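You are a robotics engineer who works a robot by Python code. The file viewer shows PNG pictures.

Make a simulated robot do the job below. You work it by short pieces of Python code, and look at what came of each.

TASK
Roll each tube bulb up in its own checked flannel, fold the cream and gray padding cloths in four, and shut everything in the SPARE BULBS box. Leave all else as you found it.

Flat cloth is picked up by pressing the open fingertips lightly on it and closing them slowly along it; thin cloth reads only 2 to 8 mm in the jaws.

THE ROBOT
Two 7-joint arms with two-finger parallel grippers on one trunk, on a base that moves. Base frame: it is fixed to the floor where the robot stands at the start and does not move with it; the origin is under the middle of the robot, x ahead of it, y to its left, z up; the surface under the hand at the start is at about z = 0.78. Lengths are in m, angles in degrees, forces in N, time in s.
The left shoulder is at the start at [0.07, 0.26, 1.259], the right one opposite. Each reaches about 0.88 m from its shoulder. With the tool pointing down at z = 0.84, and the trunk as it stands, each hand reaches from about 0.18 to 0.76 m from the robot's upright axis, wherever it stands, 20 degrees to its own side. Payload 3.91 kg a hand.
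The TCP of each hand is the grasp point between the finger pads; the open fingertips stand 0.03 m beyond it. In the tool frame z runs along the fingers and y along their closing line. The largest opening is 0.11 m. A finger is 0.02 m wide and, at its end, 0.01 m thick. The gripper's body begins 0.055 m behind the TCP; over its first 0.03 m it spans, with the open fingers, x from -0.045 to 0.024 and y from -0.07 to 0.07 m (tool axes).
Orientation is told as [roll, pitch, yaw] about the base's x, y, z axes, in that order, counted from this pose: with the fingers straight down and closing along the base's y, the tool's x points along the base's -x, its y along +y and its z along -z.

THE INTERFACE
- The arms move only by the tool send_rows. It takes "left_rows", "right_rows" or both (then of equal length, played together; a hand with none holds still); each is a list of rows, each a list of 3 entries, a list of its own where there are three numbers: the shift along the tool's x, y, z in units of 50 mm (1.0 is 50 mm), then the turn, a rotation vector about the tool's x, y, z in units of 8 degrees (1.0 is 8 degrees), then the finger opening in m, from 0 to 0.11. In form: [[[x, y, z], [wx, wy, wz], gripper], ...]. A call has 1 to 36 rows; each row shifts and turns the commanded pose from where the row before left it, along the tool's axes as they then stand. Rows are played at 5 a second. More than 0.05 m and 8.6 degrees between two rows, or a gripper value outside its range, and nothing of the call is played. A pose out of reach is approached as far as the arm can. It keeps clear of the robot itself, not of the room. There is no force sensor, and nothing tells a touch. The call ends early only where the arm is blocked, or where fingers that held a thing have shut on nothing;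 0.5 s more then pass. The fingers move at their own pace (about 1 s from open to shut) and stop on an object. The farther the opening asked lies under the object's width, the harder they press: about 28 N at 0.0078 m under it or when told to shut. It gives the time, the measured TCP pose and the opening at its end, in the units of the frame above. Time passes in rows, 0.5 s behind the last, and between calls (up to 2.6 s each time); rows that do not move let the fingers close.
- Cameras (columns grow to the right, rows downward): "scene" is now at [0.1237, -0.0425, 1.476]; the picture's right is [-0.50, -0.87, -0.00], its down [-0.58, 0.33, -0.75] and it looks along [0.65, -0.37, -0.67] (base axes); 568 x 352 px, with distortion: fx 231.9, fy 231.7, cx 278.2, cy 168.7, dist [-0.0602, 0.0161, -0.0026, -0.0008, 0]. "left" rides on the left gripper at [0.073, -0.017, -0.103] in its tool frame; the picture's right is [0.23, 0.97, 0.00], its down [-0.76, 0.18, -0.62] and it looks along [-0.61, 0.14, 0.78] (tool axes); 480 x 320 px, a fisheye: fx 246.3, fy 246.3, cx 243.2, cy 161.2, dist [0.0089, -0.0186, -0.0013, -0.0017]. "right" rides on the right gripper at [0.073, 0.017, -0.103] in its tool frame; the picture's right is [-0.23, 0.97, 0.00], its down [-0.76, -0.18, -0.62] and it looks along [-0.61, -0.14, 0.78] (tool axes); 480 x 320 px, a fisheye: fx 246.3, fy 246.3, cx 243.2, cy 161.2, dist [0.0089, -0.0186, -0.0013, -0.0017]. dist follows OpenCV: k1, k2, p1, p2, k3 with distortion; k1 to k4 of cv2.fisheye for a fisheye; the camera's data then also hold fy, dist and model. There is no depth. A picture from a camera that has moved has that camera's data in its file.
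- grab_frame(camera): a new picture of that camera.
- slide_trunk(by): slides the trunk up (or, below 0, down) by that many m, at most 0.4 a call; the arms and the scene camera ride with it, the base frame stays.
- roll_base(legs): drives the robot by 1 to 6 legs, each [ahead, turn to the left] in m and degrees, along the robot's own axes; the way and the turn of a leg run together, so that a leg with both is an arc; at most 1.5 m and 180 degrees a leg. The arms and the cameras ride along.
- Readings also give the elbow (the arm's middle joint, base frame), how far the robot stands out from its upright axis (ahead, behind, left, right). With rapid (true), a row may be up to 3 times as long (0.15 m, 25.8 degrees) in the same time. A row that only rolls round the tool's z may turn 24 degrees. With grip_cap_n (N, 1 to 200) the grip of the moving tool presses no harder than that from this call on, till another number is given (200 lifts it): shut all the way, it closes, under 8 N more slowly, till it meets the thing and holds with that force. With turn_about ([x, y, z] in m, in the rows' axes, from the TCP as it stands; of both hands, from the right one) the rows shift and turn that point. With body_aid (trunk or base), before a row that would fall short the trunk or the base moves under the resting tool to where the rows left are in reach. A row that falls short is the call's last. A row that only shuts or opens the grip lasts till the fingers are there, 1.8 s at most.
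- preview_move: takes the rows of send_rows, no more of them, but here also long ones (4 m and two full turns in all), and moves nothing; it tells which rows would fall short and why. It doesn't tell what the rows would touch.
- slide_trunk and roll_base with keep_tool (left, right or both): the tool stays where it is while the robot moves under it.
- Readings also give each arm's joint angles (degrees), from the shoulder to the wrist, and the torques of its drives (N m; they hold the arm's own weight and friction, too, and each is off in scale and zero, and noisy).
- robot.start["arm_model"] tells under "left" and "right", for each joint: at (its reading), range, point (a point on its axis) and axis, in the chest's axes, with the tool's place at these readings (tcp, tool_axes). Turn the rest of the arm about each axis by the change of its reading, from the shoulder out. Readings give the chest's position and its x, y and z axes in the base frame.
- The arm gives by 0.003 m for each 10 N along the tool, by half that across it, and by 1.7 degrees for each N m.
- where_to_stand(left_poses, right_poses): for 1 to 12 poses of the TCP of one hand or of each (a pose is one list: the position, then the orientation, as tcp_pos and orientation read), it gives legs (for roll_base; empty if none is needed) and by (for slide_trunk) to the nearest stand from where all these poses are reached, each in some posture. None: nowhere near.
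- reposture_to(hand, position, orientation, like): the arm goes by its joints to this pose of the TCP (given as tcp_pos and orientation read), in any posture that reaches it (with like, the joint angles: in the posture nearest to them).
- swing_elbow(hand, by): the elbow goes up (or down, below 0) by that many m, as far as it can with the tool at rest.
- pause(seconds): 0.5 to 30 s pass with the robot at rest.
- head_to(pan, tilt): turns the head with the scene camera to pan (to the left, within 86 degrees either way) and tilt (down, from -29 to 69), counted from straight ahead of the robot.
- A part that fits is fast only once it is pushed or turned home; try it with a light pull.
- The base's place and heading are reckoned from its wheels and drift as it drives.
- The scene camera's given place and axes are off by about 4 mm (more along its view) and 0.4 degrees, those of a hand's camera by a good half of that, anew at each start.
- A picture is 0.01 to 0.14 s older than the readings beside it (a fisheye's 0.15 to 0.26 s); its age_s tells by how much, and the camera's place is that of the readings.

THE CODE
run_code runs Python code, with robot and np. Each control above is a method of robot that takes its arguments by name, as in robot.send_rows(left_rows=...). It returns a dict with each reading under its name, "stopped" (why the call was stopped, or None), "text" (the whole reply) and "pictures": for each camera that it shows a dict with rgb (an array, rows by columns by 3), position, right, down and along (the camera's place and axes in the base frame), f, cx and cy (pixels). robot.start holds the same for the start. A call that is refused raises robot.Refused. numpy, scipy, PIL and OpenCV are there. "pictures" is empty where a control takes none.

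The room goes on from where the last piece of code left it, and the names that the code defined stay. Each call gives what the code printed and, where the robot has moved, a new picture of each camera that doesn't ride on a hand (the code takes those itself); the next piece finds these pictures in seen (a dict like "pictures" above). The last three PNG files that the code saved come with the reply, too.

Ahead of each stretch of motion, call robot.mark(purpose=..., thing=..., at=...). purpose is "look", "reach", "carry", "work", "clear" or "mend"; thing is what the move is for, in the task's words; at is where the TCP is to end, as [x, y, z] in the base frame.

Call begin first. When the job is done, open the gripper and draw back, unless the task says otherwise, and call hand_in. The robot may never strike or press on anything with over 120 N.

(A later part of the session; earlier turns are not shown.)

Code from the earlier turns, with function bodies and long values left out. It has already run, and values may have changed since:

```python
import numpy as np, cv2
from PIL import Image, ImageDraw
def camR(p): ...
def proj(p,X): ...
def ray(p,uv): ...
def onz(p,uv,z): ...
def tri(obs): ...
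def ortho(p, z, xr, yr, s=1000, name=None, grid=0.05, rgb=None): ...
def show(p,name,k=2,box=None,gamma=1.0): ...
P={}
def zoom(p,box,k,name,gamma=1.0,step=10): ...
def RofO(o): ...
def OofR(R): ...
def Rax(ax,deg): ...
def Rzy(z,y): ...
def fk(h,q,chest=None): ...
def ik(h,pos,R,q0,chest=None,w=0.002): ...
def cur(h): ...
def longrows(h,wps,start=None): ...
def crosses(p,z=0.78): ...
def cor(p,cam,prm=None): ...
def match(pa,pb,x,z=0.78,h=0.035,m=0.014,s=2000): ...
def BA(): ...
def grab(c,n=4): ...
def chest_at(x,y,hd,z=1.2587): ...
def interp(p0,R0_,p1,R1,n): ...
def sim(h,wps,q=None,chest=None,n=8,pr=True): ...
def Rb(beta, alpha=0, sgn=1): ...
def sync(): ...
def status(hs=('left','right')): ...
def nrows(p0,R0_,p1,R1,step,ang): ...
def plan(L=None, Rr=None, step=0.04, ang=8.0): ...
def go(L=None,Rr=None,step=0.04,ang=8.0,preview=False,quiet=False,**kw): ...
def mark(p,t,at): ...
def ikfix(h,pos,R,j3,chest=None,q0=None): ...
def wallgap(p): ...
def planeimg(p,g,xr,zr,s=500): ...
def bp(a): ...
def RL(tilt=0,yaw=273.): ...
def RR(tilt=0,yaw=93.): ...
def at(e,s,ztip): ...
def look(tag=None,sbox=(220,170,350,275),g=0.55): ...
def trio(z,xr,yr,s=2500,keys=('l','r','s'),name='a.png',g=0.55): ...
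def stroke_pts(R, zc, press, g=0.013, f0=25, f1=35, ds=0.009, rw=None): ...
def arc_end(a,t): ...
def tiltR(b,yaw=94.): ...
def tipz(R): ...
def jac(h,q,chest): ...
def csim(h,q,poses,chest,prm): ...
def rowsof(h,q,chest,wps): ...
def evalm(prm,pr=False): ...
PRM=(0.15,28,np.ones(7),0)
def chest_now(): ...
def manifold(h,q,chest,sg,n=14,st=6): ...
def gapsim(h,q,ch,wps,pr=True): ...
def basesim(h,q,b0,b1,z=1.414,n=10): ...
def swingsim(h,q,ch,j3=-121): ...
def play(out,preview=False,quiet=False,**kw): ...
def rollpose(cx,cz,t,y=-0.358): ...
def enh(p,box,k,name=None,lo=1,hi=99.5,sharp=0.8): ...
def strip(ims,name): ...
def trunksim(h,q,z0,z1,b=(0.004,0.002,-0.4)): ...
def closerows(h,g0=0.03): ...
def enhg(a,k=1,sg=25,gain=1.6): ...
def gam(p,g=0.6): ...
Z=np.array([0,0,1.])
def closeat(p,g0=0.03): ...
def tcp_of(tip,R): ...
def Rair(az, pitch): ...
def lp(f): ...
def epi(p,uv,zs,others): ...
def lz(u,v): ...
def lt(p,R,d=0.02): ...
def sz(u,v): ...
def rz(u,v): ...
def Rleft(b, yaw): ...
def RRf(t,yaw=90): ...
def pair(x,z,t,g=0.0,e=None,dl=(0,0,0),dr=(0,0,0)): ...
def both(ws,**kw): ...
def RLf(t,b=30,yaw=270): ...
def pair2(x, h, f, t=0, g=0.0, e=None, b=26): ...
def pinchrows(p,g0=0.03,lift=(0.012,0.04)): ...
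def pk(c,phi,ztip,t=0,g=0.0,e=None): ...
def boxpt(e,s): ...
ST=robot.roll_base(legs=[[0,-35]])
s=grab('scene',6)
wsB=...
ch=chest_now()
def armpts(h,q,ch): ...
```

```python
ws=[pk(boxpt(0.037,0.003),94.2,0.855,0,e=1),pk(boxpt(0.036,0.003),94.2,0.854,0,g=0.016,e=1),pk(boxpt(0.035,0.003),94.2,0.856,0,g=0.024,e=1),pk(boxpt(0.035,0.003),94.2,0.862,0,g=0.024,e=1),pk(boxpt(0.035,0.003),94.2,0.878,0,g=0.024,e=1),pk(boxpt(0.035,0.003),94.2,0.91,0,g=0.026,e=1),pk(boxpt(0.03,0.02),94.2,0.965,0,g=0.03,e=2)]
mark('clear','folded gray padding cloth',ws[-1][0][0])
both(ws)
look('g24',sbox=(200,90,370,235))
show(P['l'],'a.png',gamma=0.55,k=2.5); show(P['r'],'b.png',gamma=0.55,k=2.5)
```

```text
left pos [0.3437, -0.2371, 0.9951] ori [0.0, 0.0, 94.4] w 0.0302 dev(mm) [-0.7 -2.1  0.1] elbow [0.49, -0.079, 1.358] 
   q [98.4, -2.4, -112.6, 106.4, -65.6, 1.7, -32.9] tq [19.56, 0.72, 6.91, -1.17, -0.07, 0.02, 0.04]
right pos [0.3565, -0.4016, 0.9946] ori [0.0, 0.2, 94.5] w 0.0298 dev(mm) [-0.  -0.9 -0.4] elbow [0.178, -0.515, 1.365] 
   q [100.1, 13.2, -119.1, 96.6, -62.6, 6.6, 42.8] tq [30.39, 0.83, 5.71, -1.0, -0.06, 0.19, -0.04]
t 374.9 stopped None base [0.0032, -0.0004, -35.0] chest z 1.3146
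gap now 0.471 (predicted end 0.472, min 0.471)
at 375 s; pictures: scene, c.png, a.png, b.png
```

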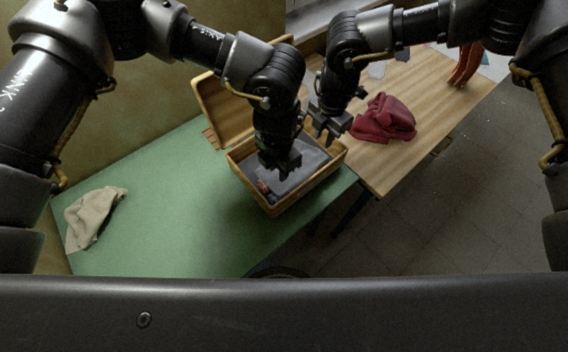

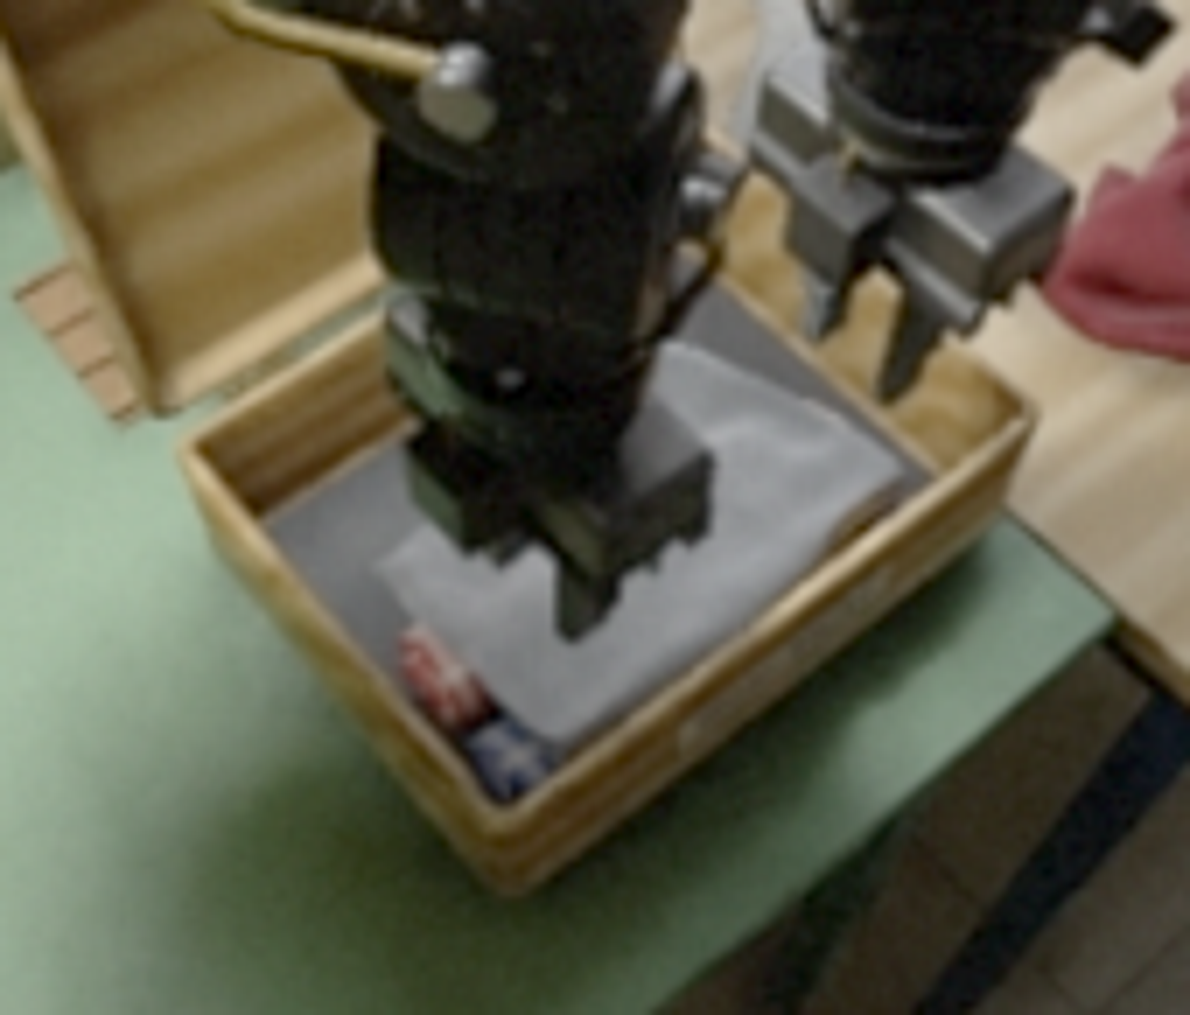

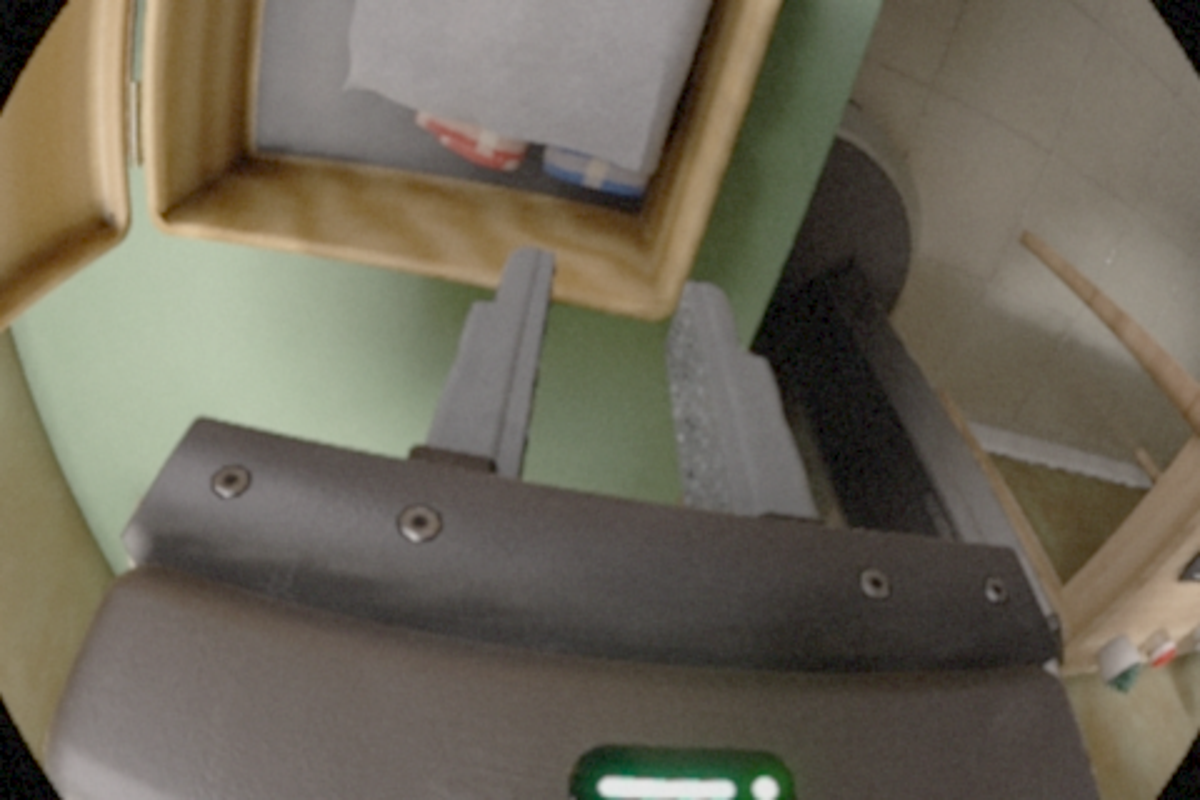

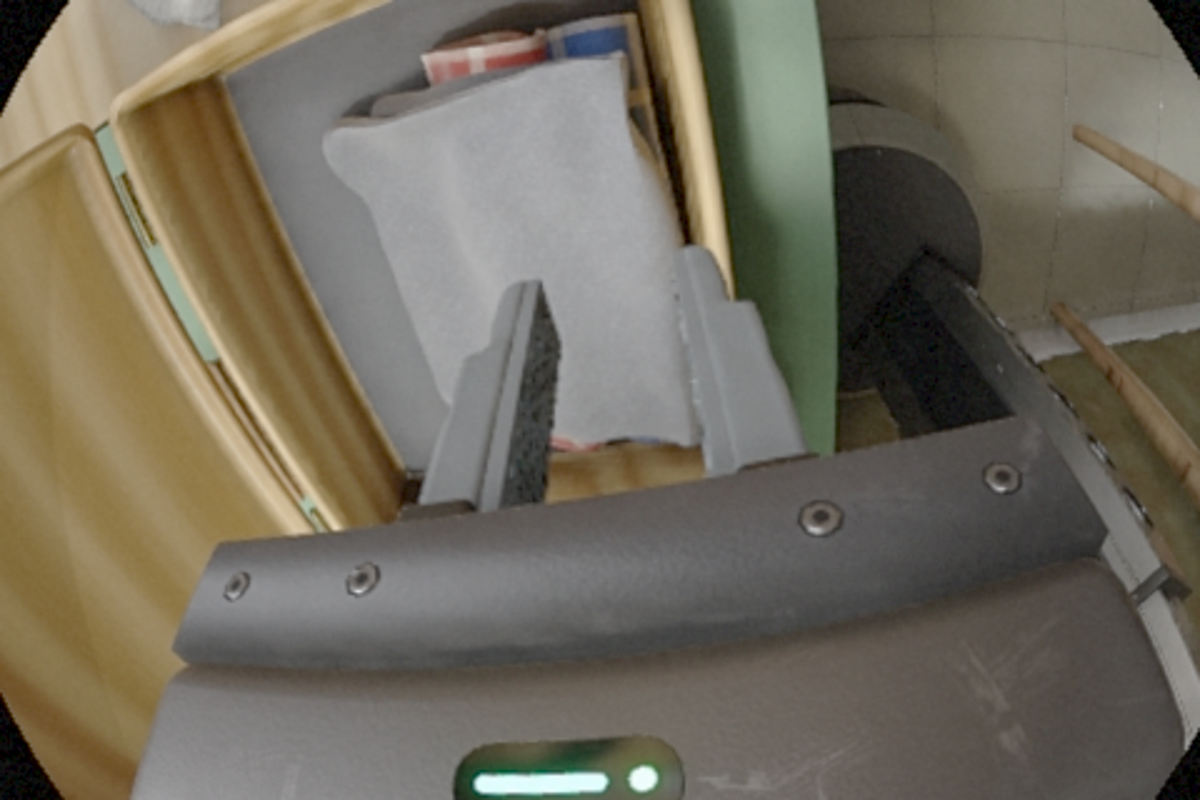

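```python
s,l,r_=P['s'],P['l'],P['r']
def sz(u,v): return (200+u/7-.5,90+v/7-.5)
def hz(u,v): return (u/2.5-.5,v/2.5-.5)
print('front right',tri([(s,sz(900,470)),(r_,hz(622,58))]))
print('front left',tri([(s,sz(555,740)),(l,hz(640,170)),(r_,hz(693,445))]))
print('rear left',tri([(s,sz(378,570)),(l,hz(347,87))]))
print('rear right',tri([(s,sz(668,345)),(r_,hz(325,140))]))
ims=[]
for k in ('lg6','lg12','lg17','lg16'):
    ortho(P[k],0.80,(0.52,0.78),(0.14,0.42),s=2400,name='tmp.bmp',grid=0.02,rgb=enh(P[k],(0,0,480,320),1,lo=20,hi=99.8,sharp=1.0)); ims.append(np.array(Image.open('tmp.bmp')))
Image.fromarray(np.concatenate([np.concatenate(ims[:2],1),np.concatenate(ims[2:],1)],0)).save('a.png')
enh(P['lg12'],(300,0,480,225),6,'b.png',lo=30,hi=99.8)
enh(P['lg6'],(250,0,470,195),6,'c.png',lo=30,hi=99.8)
```

```text
front right (array([ 0.346, -0.446,  0.854]), [0.0038, 0.0038])
front left (array([ 0.334, -0.235,  0.842]), [0.0028, 0.0013, 0.0033])
rear left (array([ 0.48 , -0.228,  0.797]), [0.0016, 0.0016])
rear right (array([ 0.505, -0.432,  0.791]), [0.0025, 0.0025])
at 375 s; pictures: a.png, b.png, c.png
```

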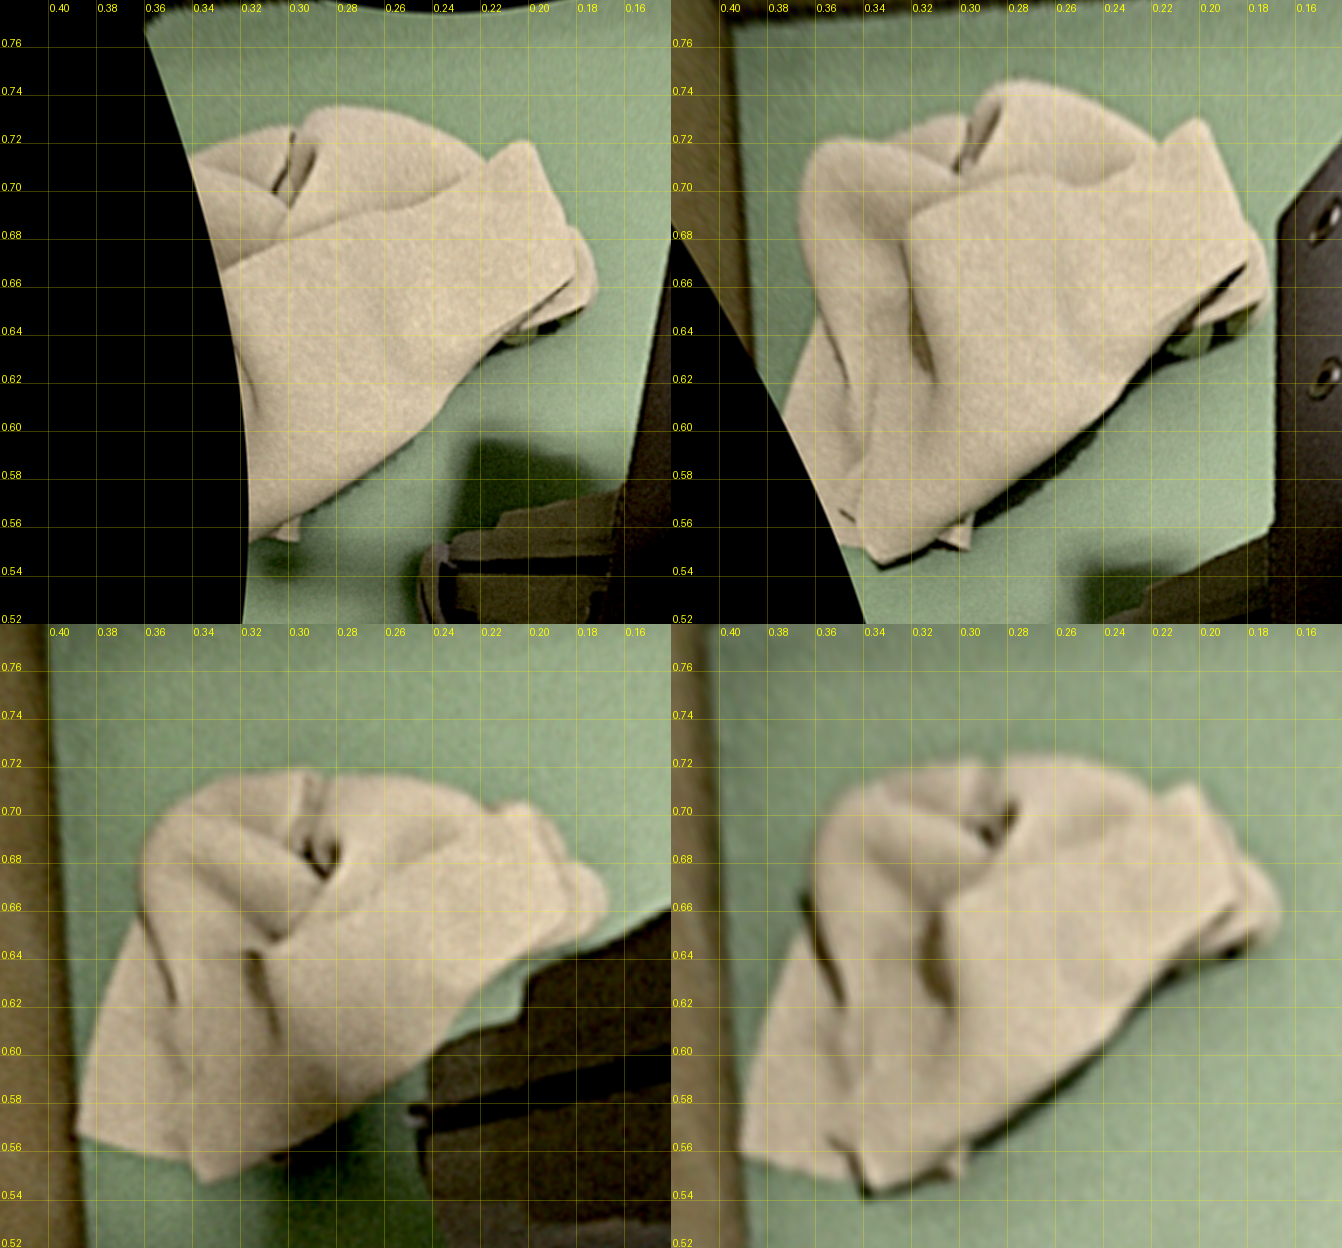

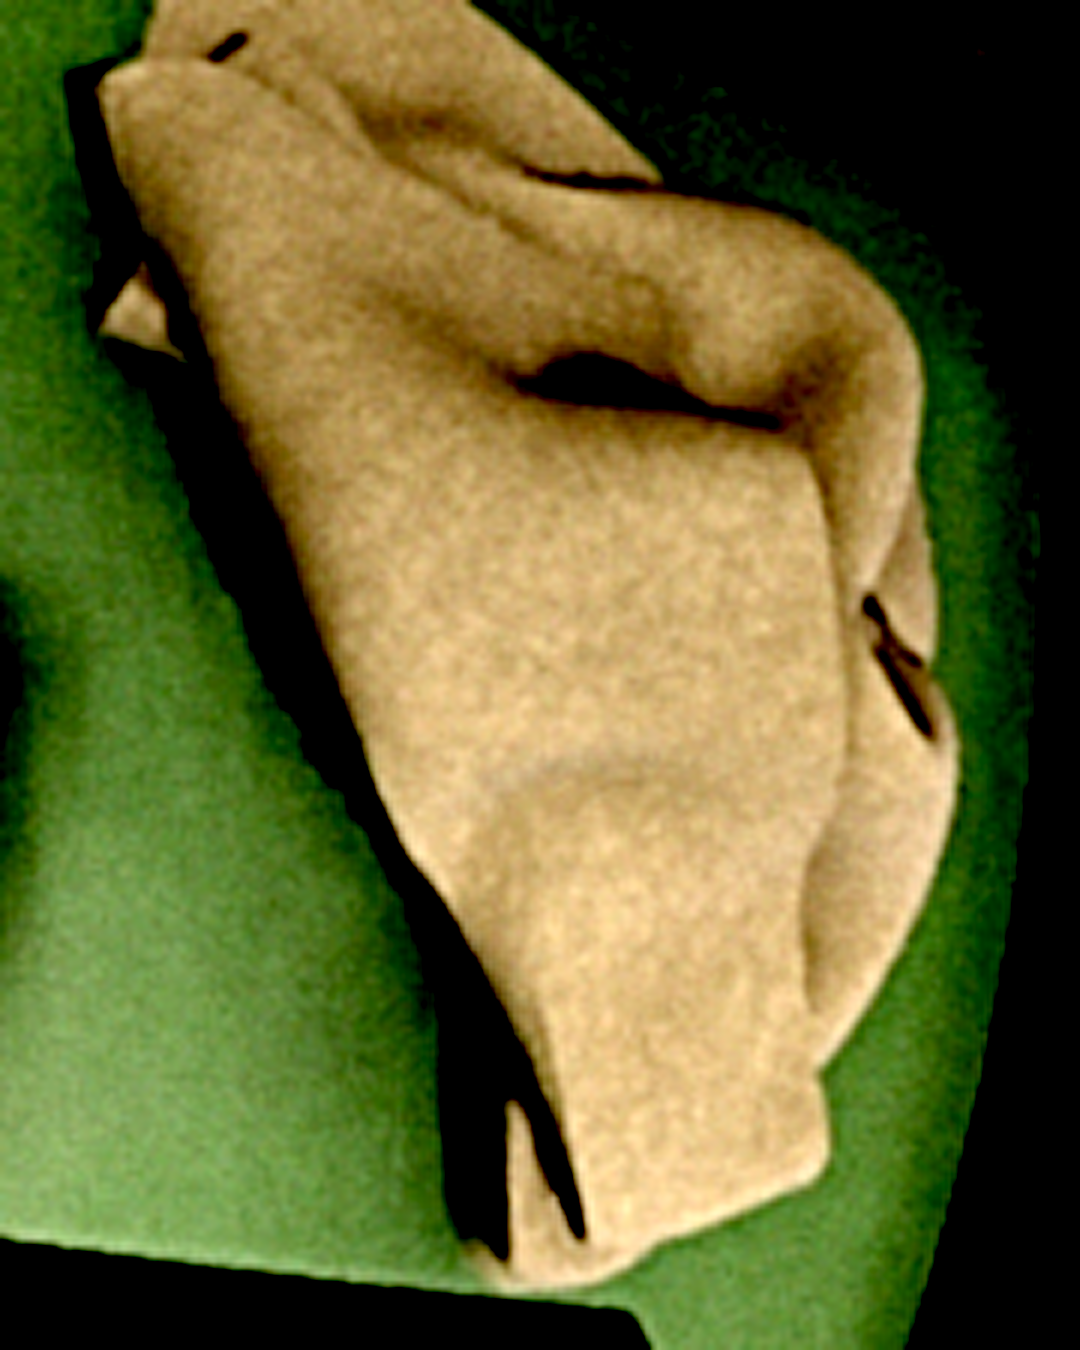

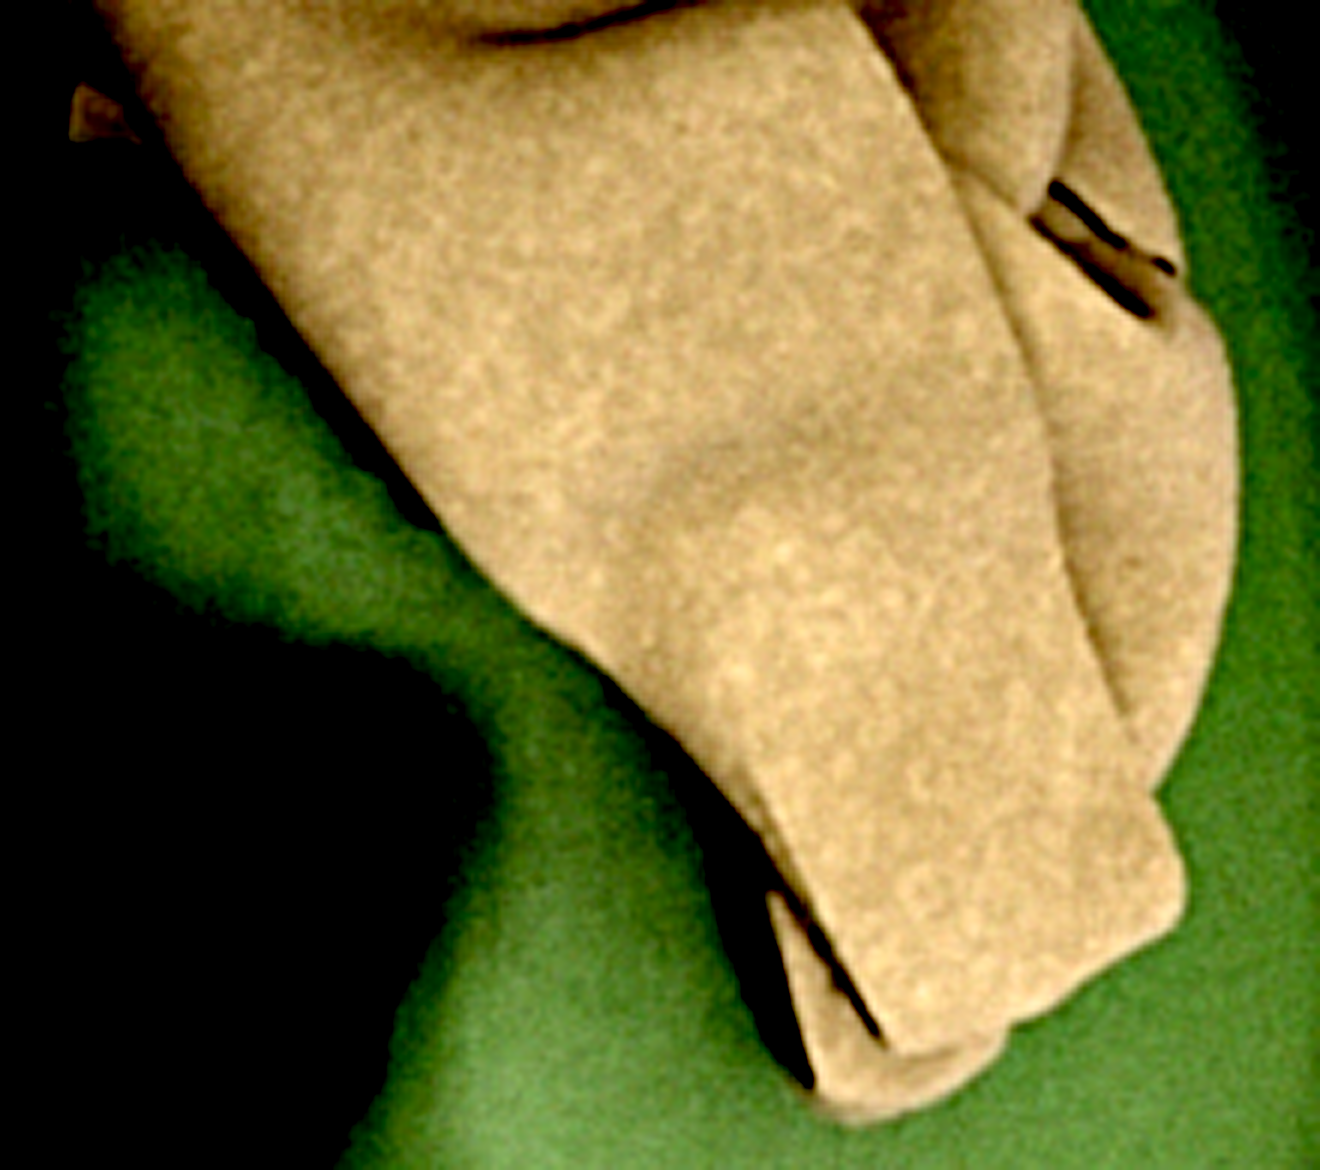

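```python
def bz(u,v): return (300+u/6-.5,v/6-.5)
def cz(u,v): return (250+u/6-.5,v/6-.5)
A,B=P['lg12'],P['lg6']
for n,a,b in [('wedge',(515,1100),(770,892)),('top fold near',(585,1245),(888,1050)),('low fold near',(508,1265),(815,1088)),('tongue far',(828,1170),(1183,905)),('edge bend',(405,855),(525,610)),('T2',(100,335),(72,138)),('peak',(805,450),(850,8))]:
    print(n,tri([(A,bz(*a)),(B,cz(*b))]))
def Rt(az,b,flip=False):
    # fingers tilted b from vertical toward azimuth az, closing across that; camera on the upper side (or under with flip)
    a=np.radians(az); p=np.radians(b); z=np.array([np.cos(a)*np.sin(p),np.sin(a)*np.sin(p),-np.cos(p)]); x=np.array([np.cos(a)*np.cos(p),np.sin(a)*np.cos(p),np.sin(p)])
    if flip: x=-x
    return np.c_[x,np.cross(z,x),z]
def reach(h,q,ch,wps):
    q2,tr=csim(h,q,rowsof(h,q,ch,wps),ch,PRM); T,A_,ps=fk(h,q2,ch)
    print(' ',q2.round(0),'err %.3f'%np.linalg.norm(T-wps[-1][0]),'elbow',ps[3].round(3),'wrist',ps[5].round(3)); return q2
qr=ST['right_joint angles']
for base in [(0.08,-0.02,3),(0.06,-0.015,5),(0.10,-0.03,5)]:
    ch=chest_at(*base,1.314); print(base)
    for az,b in [(35,30),(35,40),(20,35)]:
        R=Rt(az,b); reach('right',qr,ch,[(tcp_of((0.62,0.15,0.90),R),R,0.04),(tcp_of((0.66,0.188,0.786),R),R,0.03)])
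```

```text
wedge (array([0.638, 0.204, 0.809]), [0.0005, 0.0005])
top fold near (array([0.649, 0.186, 0.823]), [0.0006, 0.0006])
low fold near (array([0.648, 0.178, 0.808]), [0.0008, 0.0008])
tongue far (array([0.683, 0.206, 0.839]), [0.0004, 0.0004])
edge bend (array([0.602, 0.236, 0.818]), [0.0011, 0.0011])
T2 (array([0.555, 0.3  , 0.789]), [0.0012, 0.0012])
peak (array([0.629, 0.296, 0.856]), [0.0002, 0.0002])
(0.08, -0.02, 3)
  [  66.  -22. -122.   36.  -35.  -14.  -57.] err 0.028 elbow [ 0.457 -0.092  1.159] wrist [0.582 0.107 0.971]
  [  66.  -19. -125.   48.  -23.  -27.  -56.] err 0.000 elbow [ 0.466 -0.113  1.153] wrist [0.544 0.107 0.955]
  [  62.  -22. -117.   35.  -36.  -29.  -48.] err 0.050 elbow [ 0.447 -0.091  1.143] wrist [0.563 0.113 0.956]
(0.06, -0.015, 5)
  [  67.  -22. -125.   34.  -34.  -10.  -55.] err 0.003 elbow [ 0.442 -0.074  1.164] wrist [0.571 0.123 0.976]
  [  66.  -16. -125.   48.  -22.  -25.  -56.] err 0.000 elbow [ 0.458 -0.109  1.154] wrist [0.544 0.107 0.955]
  [  64.  -22. -121.   33.  -36.  -24.  -45.] err 0.033 elbow [ 0.434 -0.074  1.15 ] wrist [0.556 0.124 0.96 ]
(0.1, -0.03, 5)
  [  68.  -22. -124.   44.  -36.  -18.  -50.] err 0.000 elbow [ 0.485 -0.089  1.169] wrist [0.57  0.125 0.977]
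  [  66.  -17. -125.   54.  -25.  -31.  -52.] err 0.000 elbow [ 0.496 -0.118  1.156] wrist [0.544 0.107 0.955]
  [  64.  -22. -119.   41.  -39.  -32.  -41.] err 0.029 elbow [ 0.473 -0.088  1.149] wrist [0.555 0.127 0.96 ]
at 375 s; pictures: none, as the robot has not moved
```

```python
b0=np.array(ST['robot x, y, heading'])
def rel2w(p,b): 
    R=Rax([0,0,1],b[2]); return R@np.array(p,float)+[b[0],b[1],0]
def relR(R,b): return Rax([0,0,1],b[2])@R
pLr,pRr=(0.33,0.10,1.0),(0.42,-0.09,1.02)
WL=[(rel2w(pLr,b0),relR(RofO([0,0,178]),b0),0.03)]; WR=[(rel2w(pRr,b0),relR(RofO([0,0,172]),b0),0.05)]
print(WL[0][0],WR[0][0]); go(WL,WR,ang=8.4,preview=True)
ql=gapsim('left',ST['left_joint angles'],chest_now(),[(WL[0][0],WL[0][1],0.03)])
d,turn=0.068,39
for f in (0.25,0.5,0.75,1):
    hm=np.radians(b0[2]+turn*f/2); b=(b0[0]+d*f*np.cos(hm),b0[1]+d*f*np.sin(hm),b0[2]+turn*f)
    T,A_,ps=fk('left',ql,chest_at(*b,1.314)); print(np.round(b,3),'R',rel2w(pRr,b).round(3),'cam',rel2w(np.array(pRr)+[0.095,0,0],b).round(3),'gap %.3f'%wallgap(ps[3]))
```

```text
[ 0.331 -0.108  1.   ] [ 0.296 -0.315  1.02 ]
6 rows: every row is in reach
  -> [ 103.    5. -120.  135.  -61.  -10.   32.] elbow [ 0.519 -0.036  1.384] gap min 0.428 end 0.430
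[  0.018  -0.009 -25.25 ] R [ 0.359 -0.269  1.02 ] cam [ 0.445 -0.31   1.02 ] gap 0.350
[  0.034  -0.015 -15.5  ] R [ 0.415 -0.214  1.02 ] cam [ 0.506 -0.239  1.02 ] gap 0.270
[ 0.051 -0.018 -5.75 ] R [ 0.46 -0.15  1.02] cam [ 0.554 -0.159  1.02 ] gap 0.189
[ 0.069 -0.019  4.   ] R [ 0.494 -0.079  1.02 ] cam [ 0.589 -0.072  1.02 ] gap 0.112
at 375 s; pictures: scene
```

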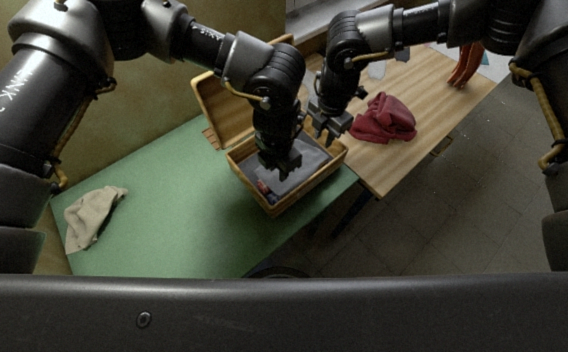

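```python
pLr,pRr=(0.32,0.09,1.0),(0.40,-0.09,1.02)
WL=[(rel2w(pLr,b0),relR(RofO([0,0,178]),b0),0.03)]; WR=[(rel2w(pRr,b0),relR(RofO([0,0,172]),b0),0.05)]
mark('reach','right tip of the cream padding cloth',(0.645,0.18,0.81))
go(WL,WR,ang=8.4)
ST=robot.roll_base(legs=[[0.068,39]]); sync(); status(); print(wallgap(ST['left_elbow']))
s=grab('scene',6); P['s']=s
ortho(s,0.878,(0.24,0.62),(-0.56,-0.10),s=2400,name='a.png',grid=0.02,rgb=gam(s))
```

```text
left pos [0.3165, -0.1121, 0.9996] ori [0.2, 0.0, 143.3] w 0.0302 dev(mm) [-0.5 -1.9 -0.4] elbow [0.522, -0.039, 1.352] 
   q [97.5, 5.3, -111.9, 135.1, -69.4, -9.4, 35.1] tq [17.87, -0.25, 6.34, -0.11, -0.03, 0.08, -0.01]
right pos [0.2793, -0.3047, 1.0202] ori [0.1, 0.0, 137.2] w 0.0499 dev(mm) [ 0.1 -1.1  0.2] elbow [0.191, -0.491, 1.399] 
   q [105.2, 9.1, -117.0, 121.8, -61.6, 0.4, 26.8] tq [26.15, 1.76, 5.18, -0.25, -0.05, 0.14, -0.05]
t 376.6 stopped None base [0.0032, -0.0004, -35.0] chest z 1.3132
gap now 0.434 (predicted end 0.443, min 0.441)
left pos [0.3813, 0.0929, 1.0] ori [0.2, -0.1, -177.9] w 0.0302 dev(mm) [0. 0. 0.] elbow [0.495, 0.278, 1.352] 
   q [97.6, 5.4, -111.8, 135.2, -69.4, -9.3, 35.0] tq [18.37, 0.41, 6.28, 0.39, -0.06, -0.03, 0.0]
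right pos [0.4734, -0.0805, 1.0199] ori [0.1, 0.0, 176.0] w 0.0499 dev(mm) [0. 0. 0.] elbow [0.522, -0.281, 1.398] 
   q [105.1, 9.2, -117.0, 121.8, -61.6, 0.5, 26.9] tq [26.53, 1.16, 5.16, -0.05, -0.15, 0.18, -0.06]
t 379.2 stopped None base [0.0676, -0.0181, 4.1] chest z 1.3132
0.11461999999999994
at 379 s; pictures: scene, a.png
```

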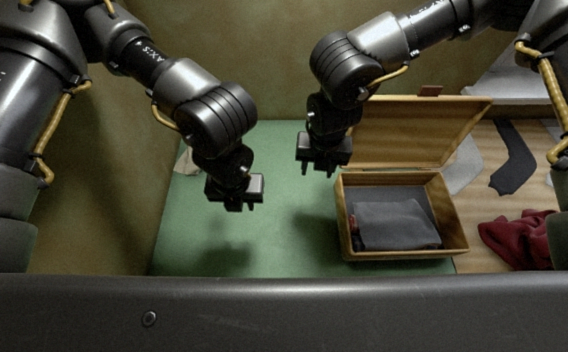

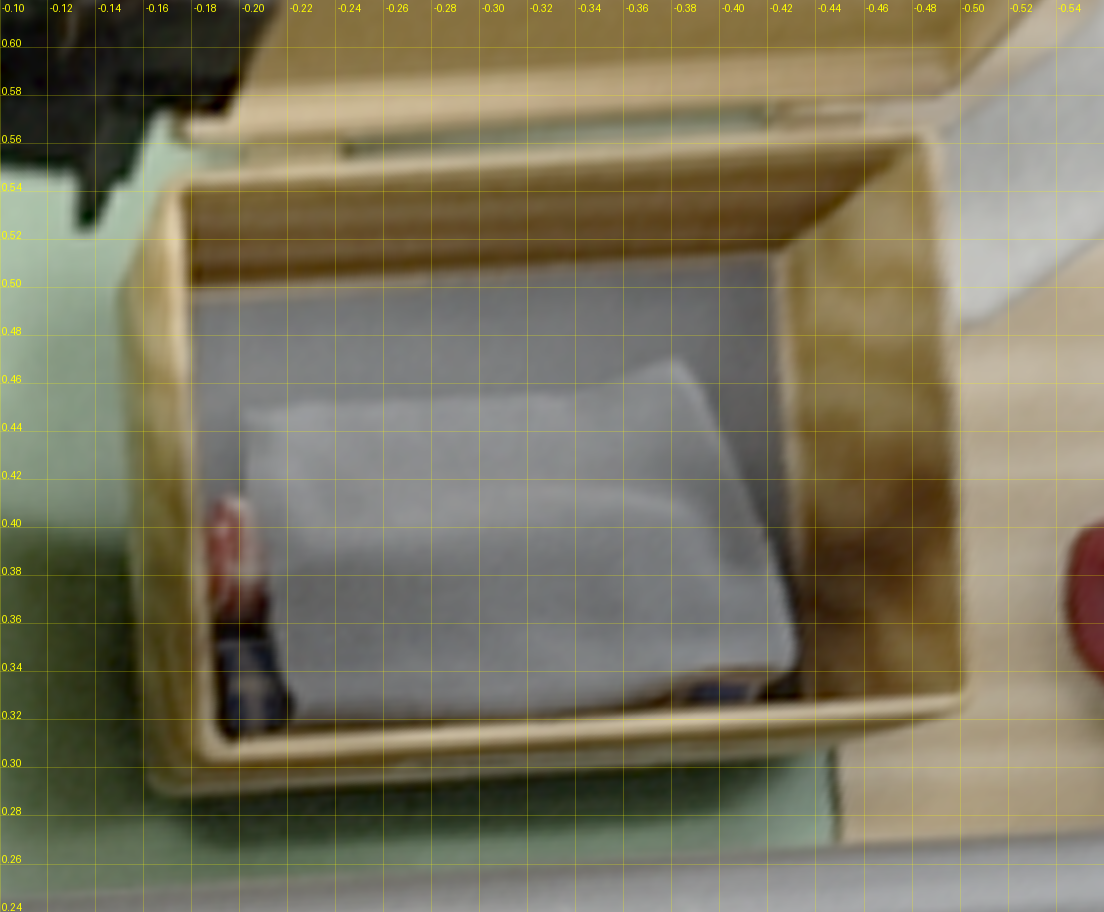

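```python
RQ=Rt(32,40); Qt=np.array([0.661,0.192,0.788])
WR=[((0.54,0.02,0.99),Rt(15,20),0.05),(tcp_of(Qt+[-0.012,-0.008,0.075],RQ),RQ,0.05)]
WL=[((0.37,0.13,0.99),Rleft(10,225),0.03),((0.365,0.17,0.97),Rleft(24,270),0.03)]
ch=chest_now()
reach('right',ST['right_joint angles'],ch,[(w[0],w[1],0.03) for w in WR]); gapsim('left',ST['left_joint angles'],ch,[(w[0],w[1],0.03) for w in WL])
go(WL+[WL[-1]],WR+[(tcp_of(Qt,RQ),RQ,0.05)],ang=8.4,preview=True)
```

```text
[  79.  -16. -124.   65.  -34.  -31.  -39.] err 0.000 elbow [ 0.489 -0.117  1.226] wrist [0.529 0.109 1.032]
  -> [ 101.   -9. -131.  133.  -68.   -3.  131.] elbow [0.49  0.188 1.366] gap min 0.122 end 0.205
14 rows: every row is in reach
at 379 s; pictures: scene
```

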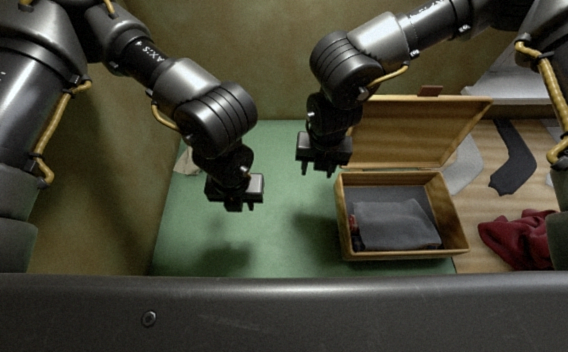

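```python
go(WL,WR,ang=8.4)
look('c1',sbox=(160,100,330,245))
```

```text
left pos [0.365, 0.1697, 0.9702] ori [0.3, 23.9, -89.9] w 0.0302 dev(mm) [ 0.  -0.3  0.2] elbow [0.493, 0.197, 1.355] 
   q [99.3, -7.6, -128.1, 133.5, -72.3, -3.1, 131.7] tq [17.52, 0.17, 4.38, 1.61, -0.77, 0.36, 0.0]
right pos [0.6328, 0.1738, 0.8862] ori [0.5, 40.0, -147.6] w 0.0499 dev(mm) [0.2 0.  0.2] elbow [0.488, -0.13, 1.209] 
   q [75.4, -14.3, -117.4, 64.8, -35.5, -34.1, -45.9] tq [30.49, -0.99, 5.7, -0.07, 0.87, -0.31, 0.03]
t 382.1 stopped None base [0.0676, -0.0181, 4.1] chest z 1.3134
gap now 0.195 (predicted end 0.205, min 0.122)
at 382 s; pictures: scene, a.png, b.png, c.png
```

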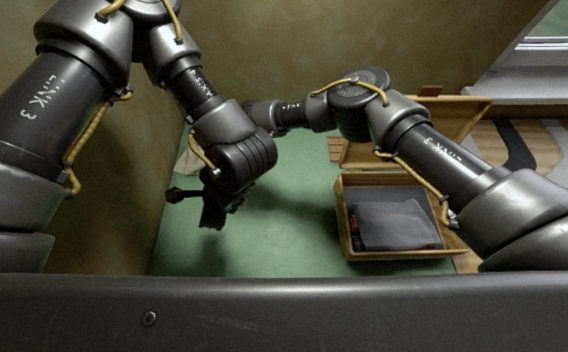

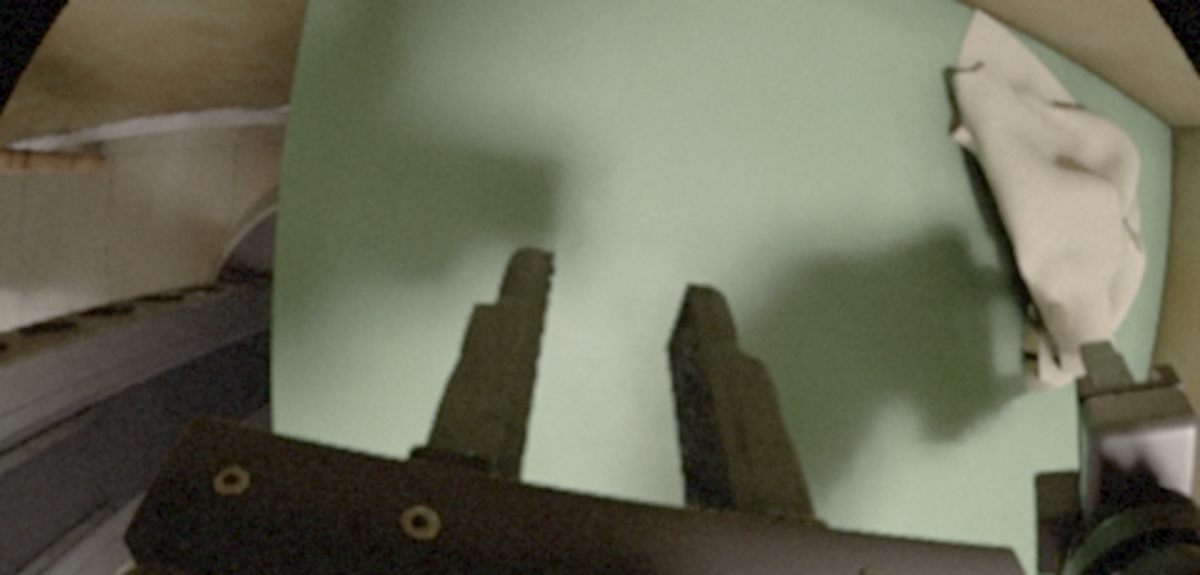

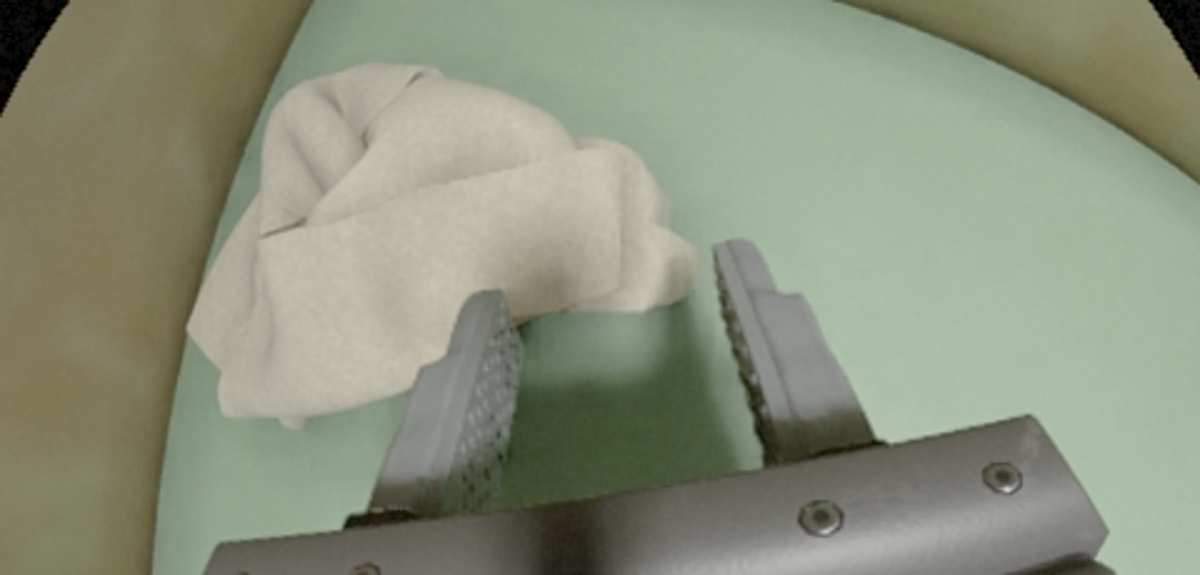

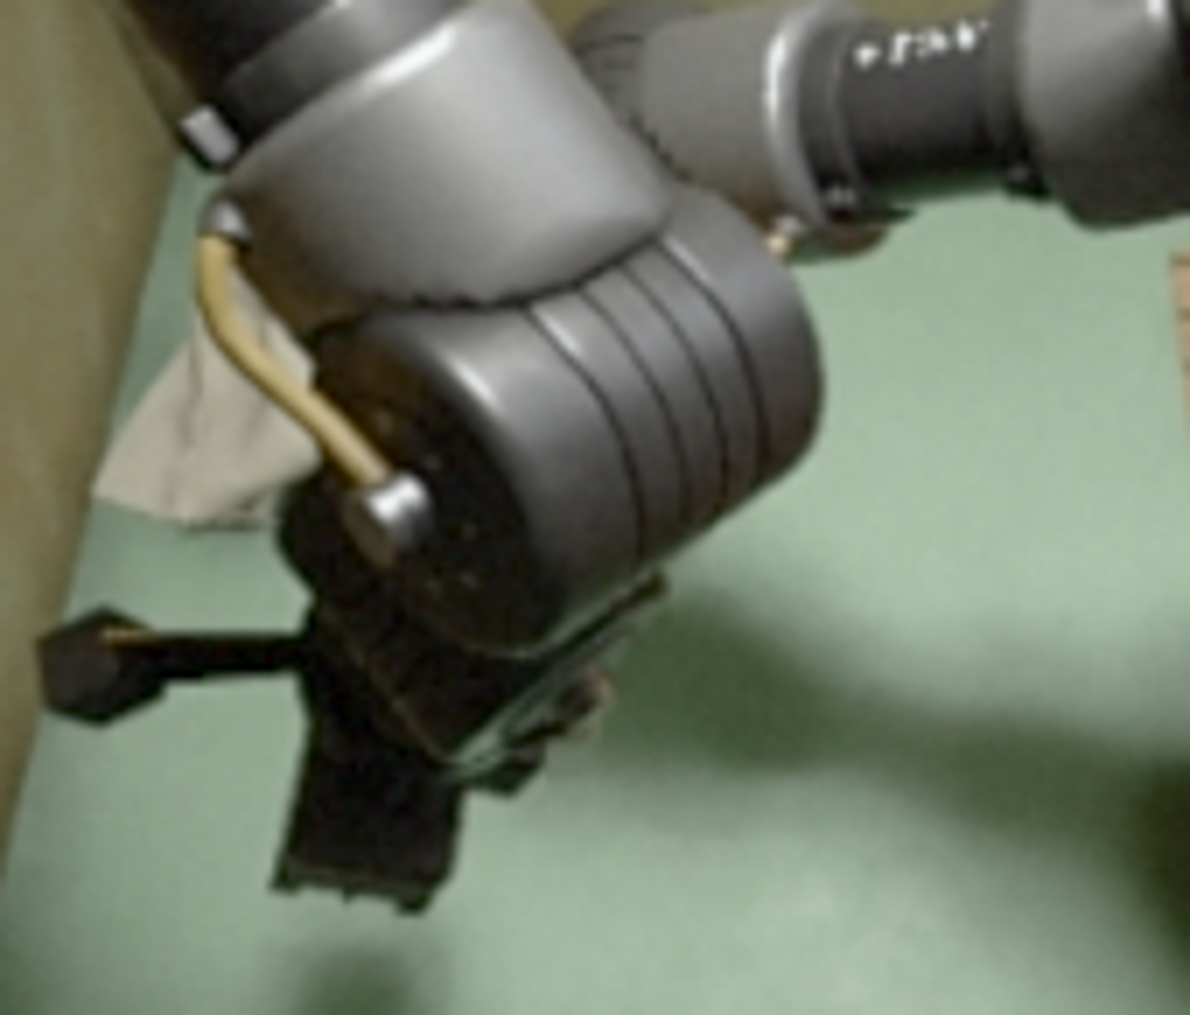

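```python
r_=grab('right',10); P['r']=r_
ortho(r_,0.812,(0.60,0.74),(0.13,0.28),s=6000,name='a.png',grid=0.02,rgb=enh(r_,(0,0,480,320),1,lo=35,hi=99.9,sharp=1.2))
enh(r_,(170,40,300,150),9,'b.png',lo=25,hi=99.8,sharp=1.2)
for X in [(0.649,0.186,0.823),(0.648,0.178,0.808),(0.683,0.206,0.839),(0.638,0.204,0.809)]:
    print(X,((proj(r_,np.array([X]))[0]+.5-[170,40])*9).round(0))
```

```text
(0.649, 0.186, 0.823) [673. 806.]
(0.648, 0.178, 0.808) [769. 870.]
(0.683, 0.206, 0.839) [578. 321.]
(0.638, 0.204, 0.809) [473. 868.]
at 382 s; pictures: a.png, b.png
```

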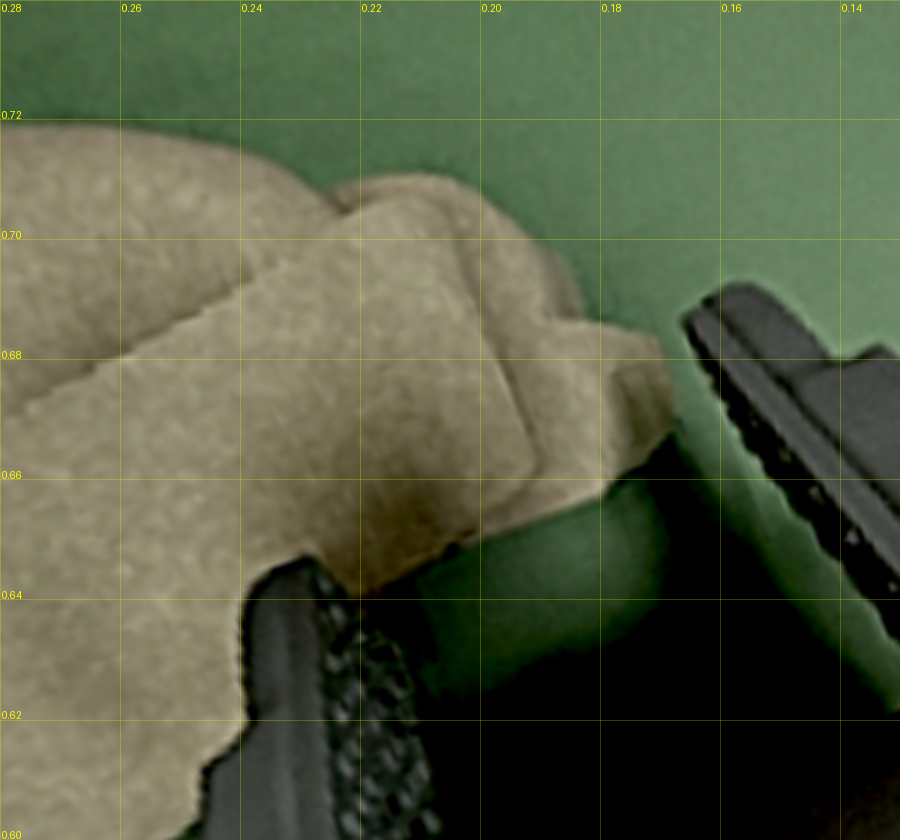

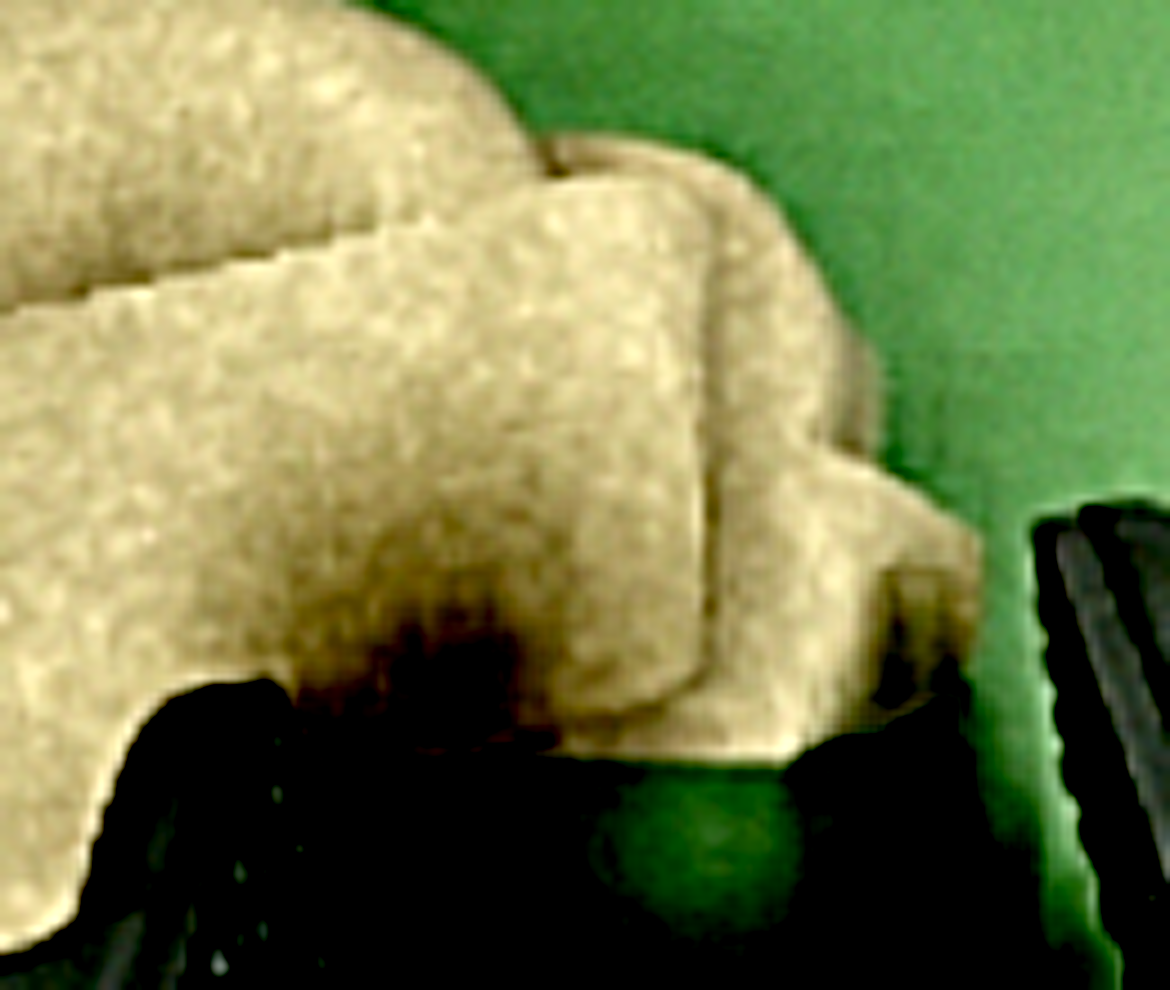

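```python
Qt=np.array([0.670,0.194,0.790]); pq=tcp_of(Qt,RQ)
WR=[(pq+[-0.004,-0.003,0.04],None,0.056,1),(pq+0.015*Z,None,0.056,1),(pq,None,0.056,1)]+[(pq-[0,0,0.0001*(k%2)],None,g,1) for k,g in enumerate((0.05,0.04,0.03,0.02,0.01,0.0,0.0,0.0,0.0),1)]+[(pq+[-0.003,-0.004,0.015],None,0.0,1),(pq+[-0.012,-0.018,0.04],None,0.0,1)]
go(None,WR,grip_cap_n=22)
look('c2',sbox=(160,100,330,245))
```

```text
right pos [0.6412, 0.1653, 0.8531] ori [0.5, 39.9, -147.5] w 0.0058 dev(mm) [-0.4 -0.5  0.1] elbow [0.479, -0.142, 1.171] 
   q [68.9, -12.3, -113.9, 59.6, -30.6, -34.8, -57.0] tq [28.48, -2.28, 5.54, 0.99, 1.09, -0.14, -0.04]
t 387.5 stopped None base [0.0676, -0.0181, 4.1] chest z 1.3133
at 388 s; pictures: scene, a.png, b.png, c.png
```

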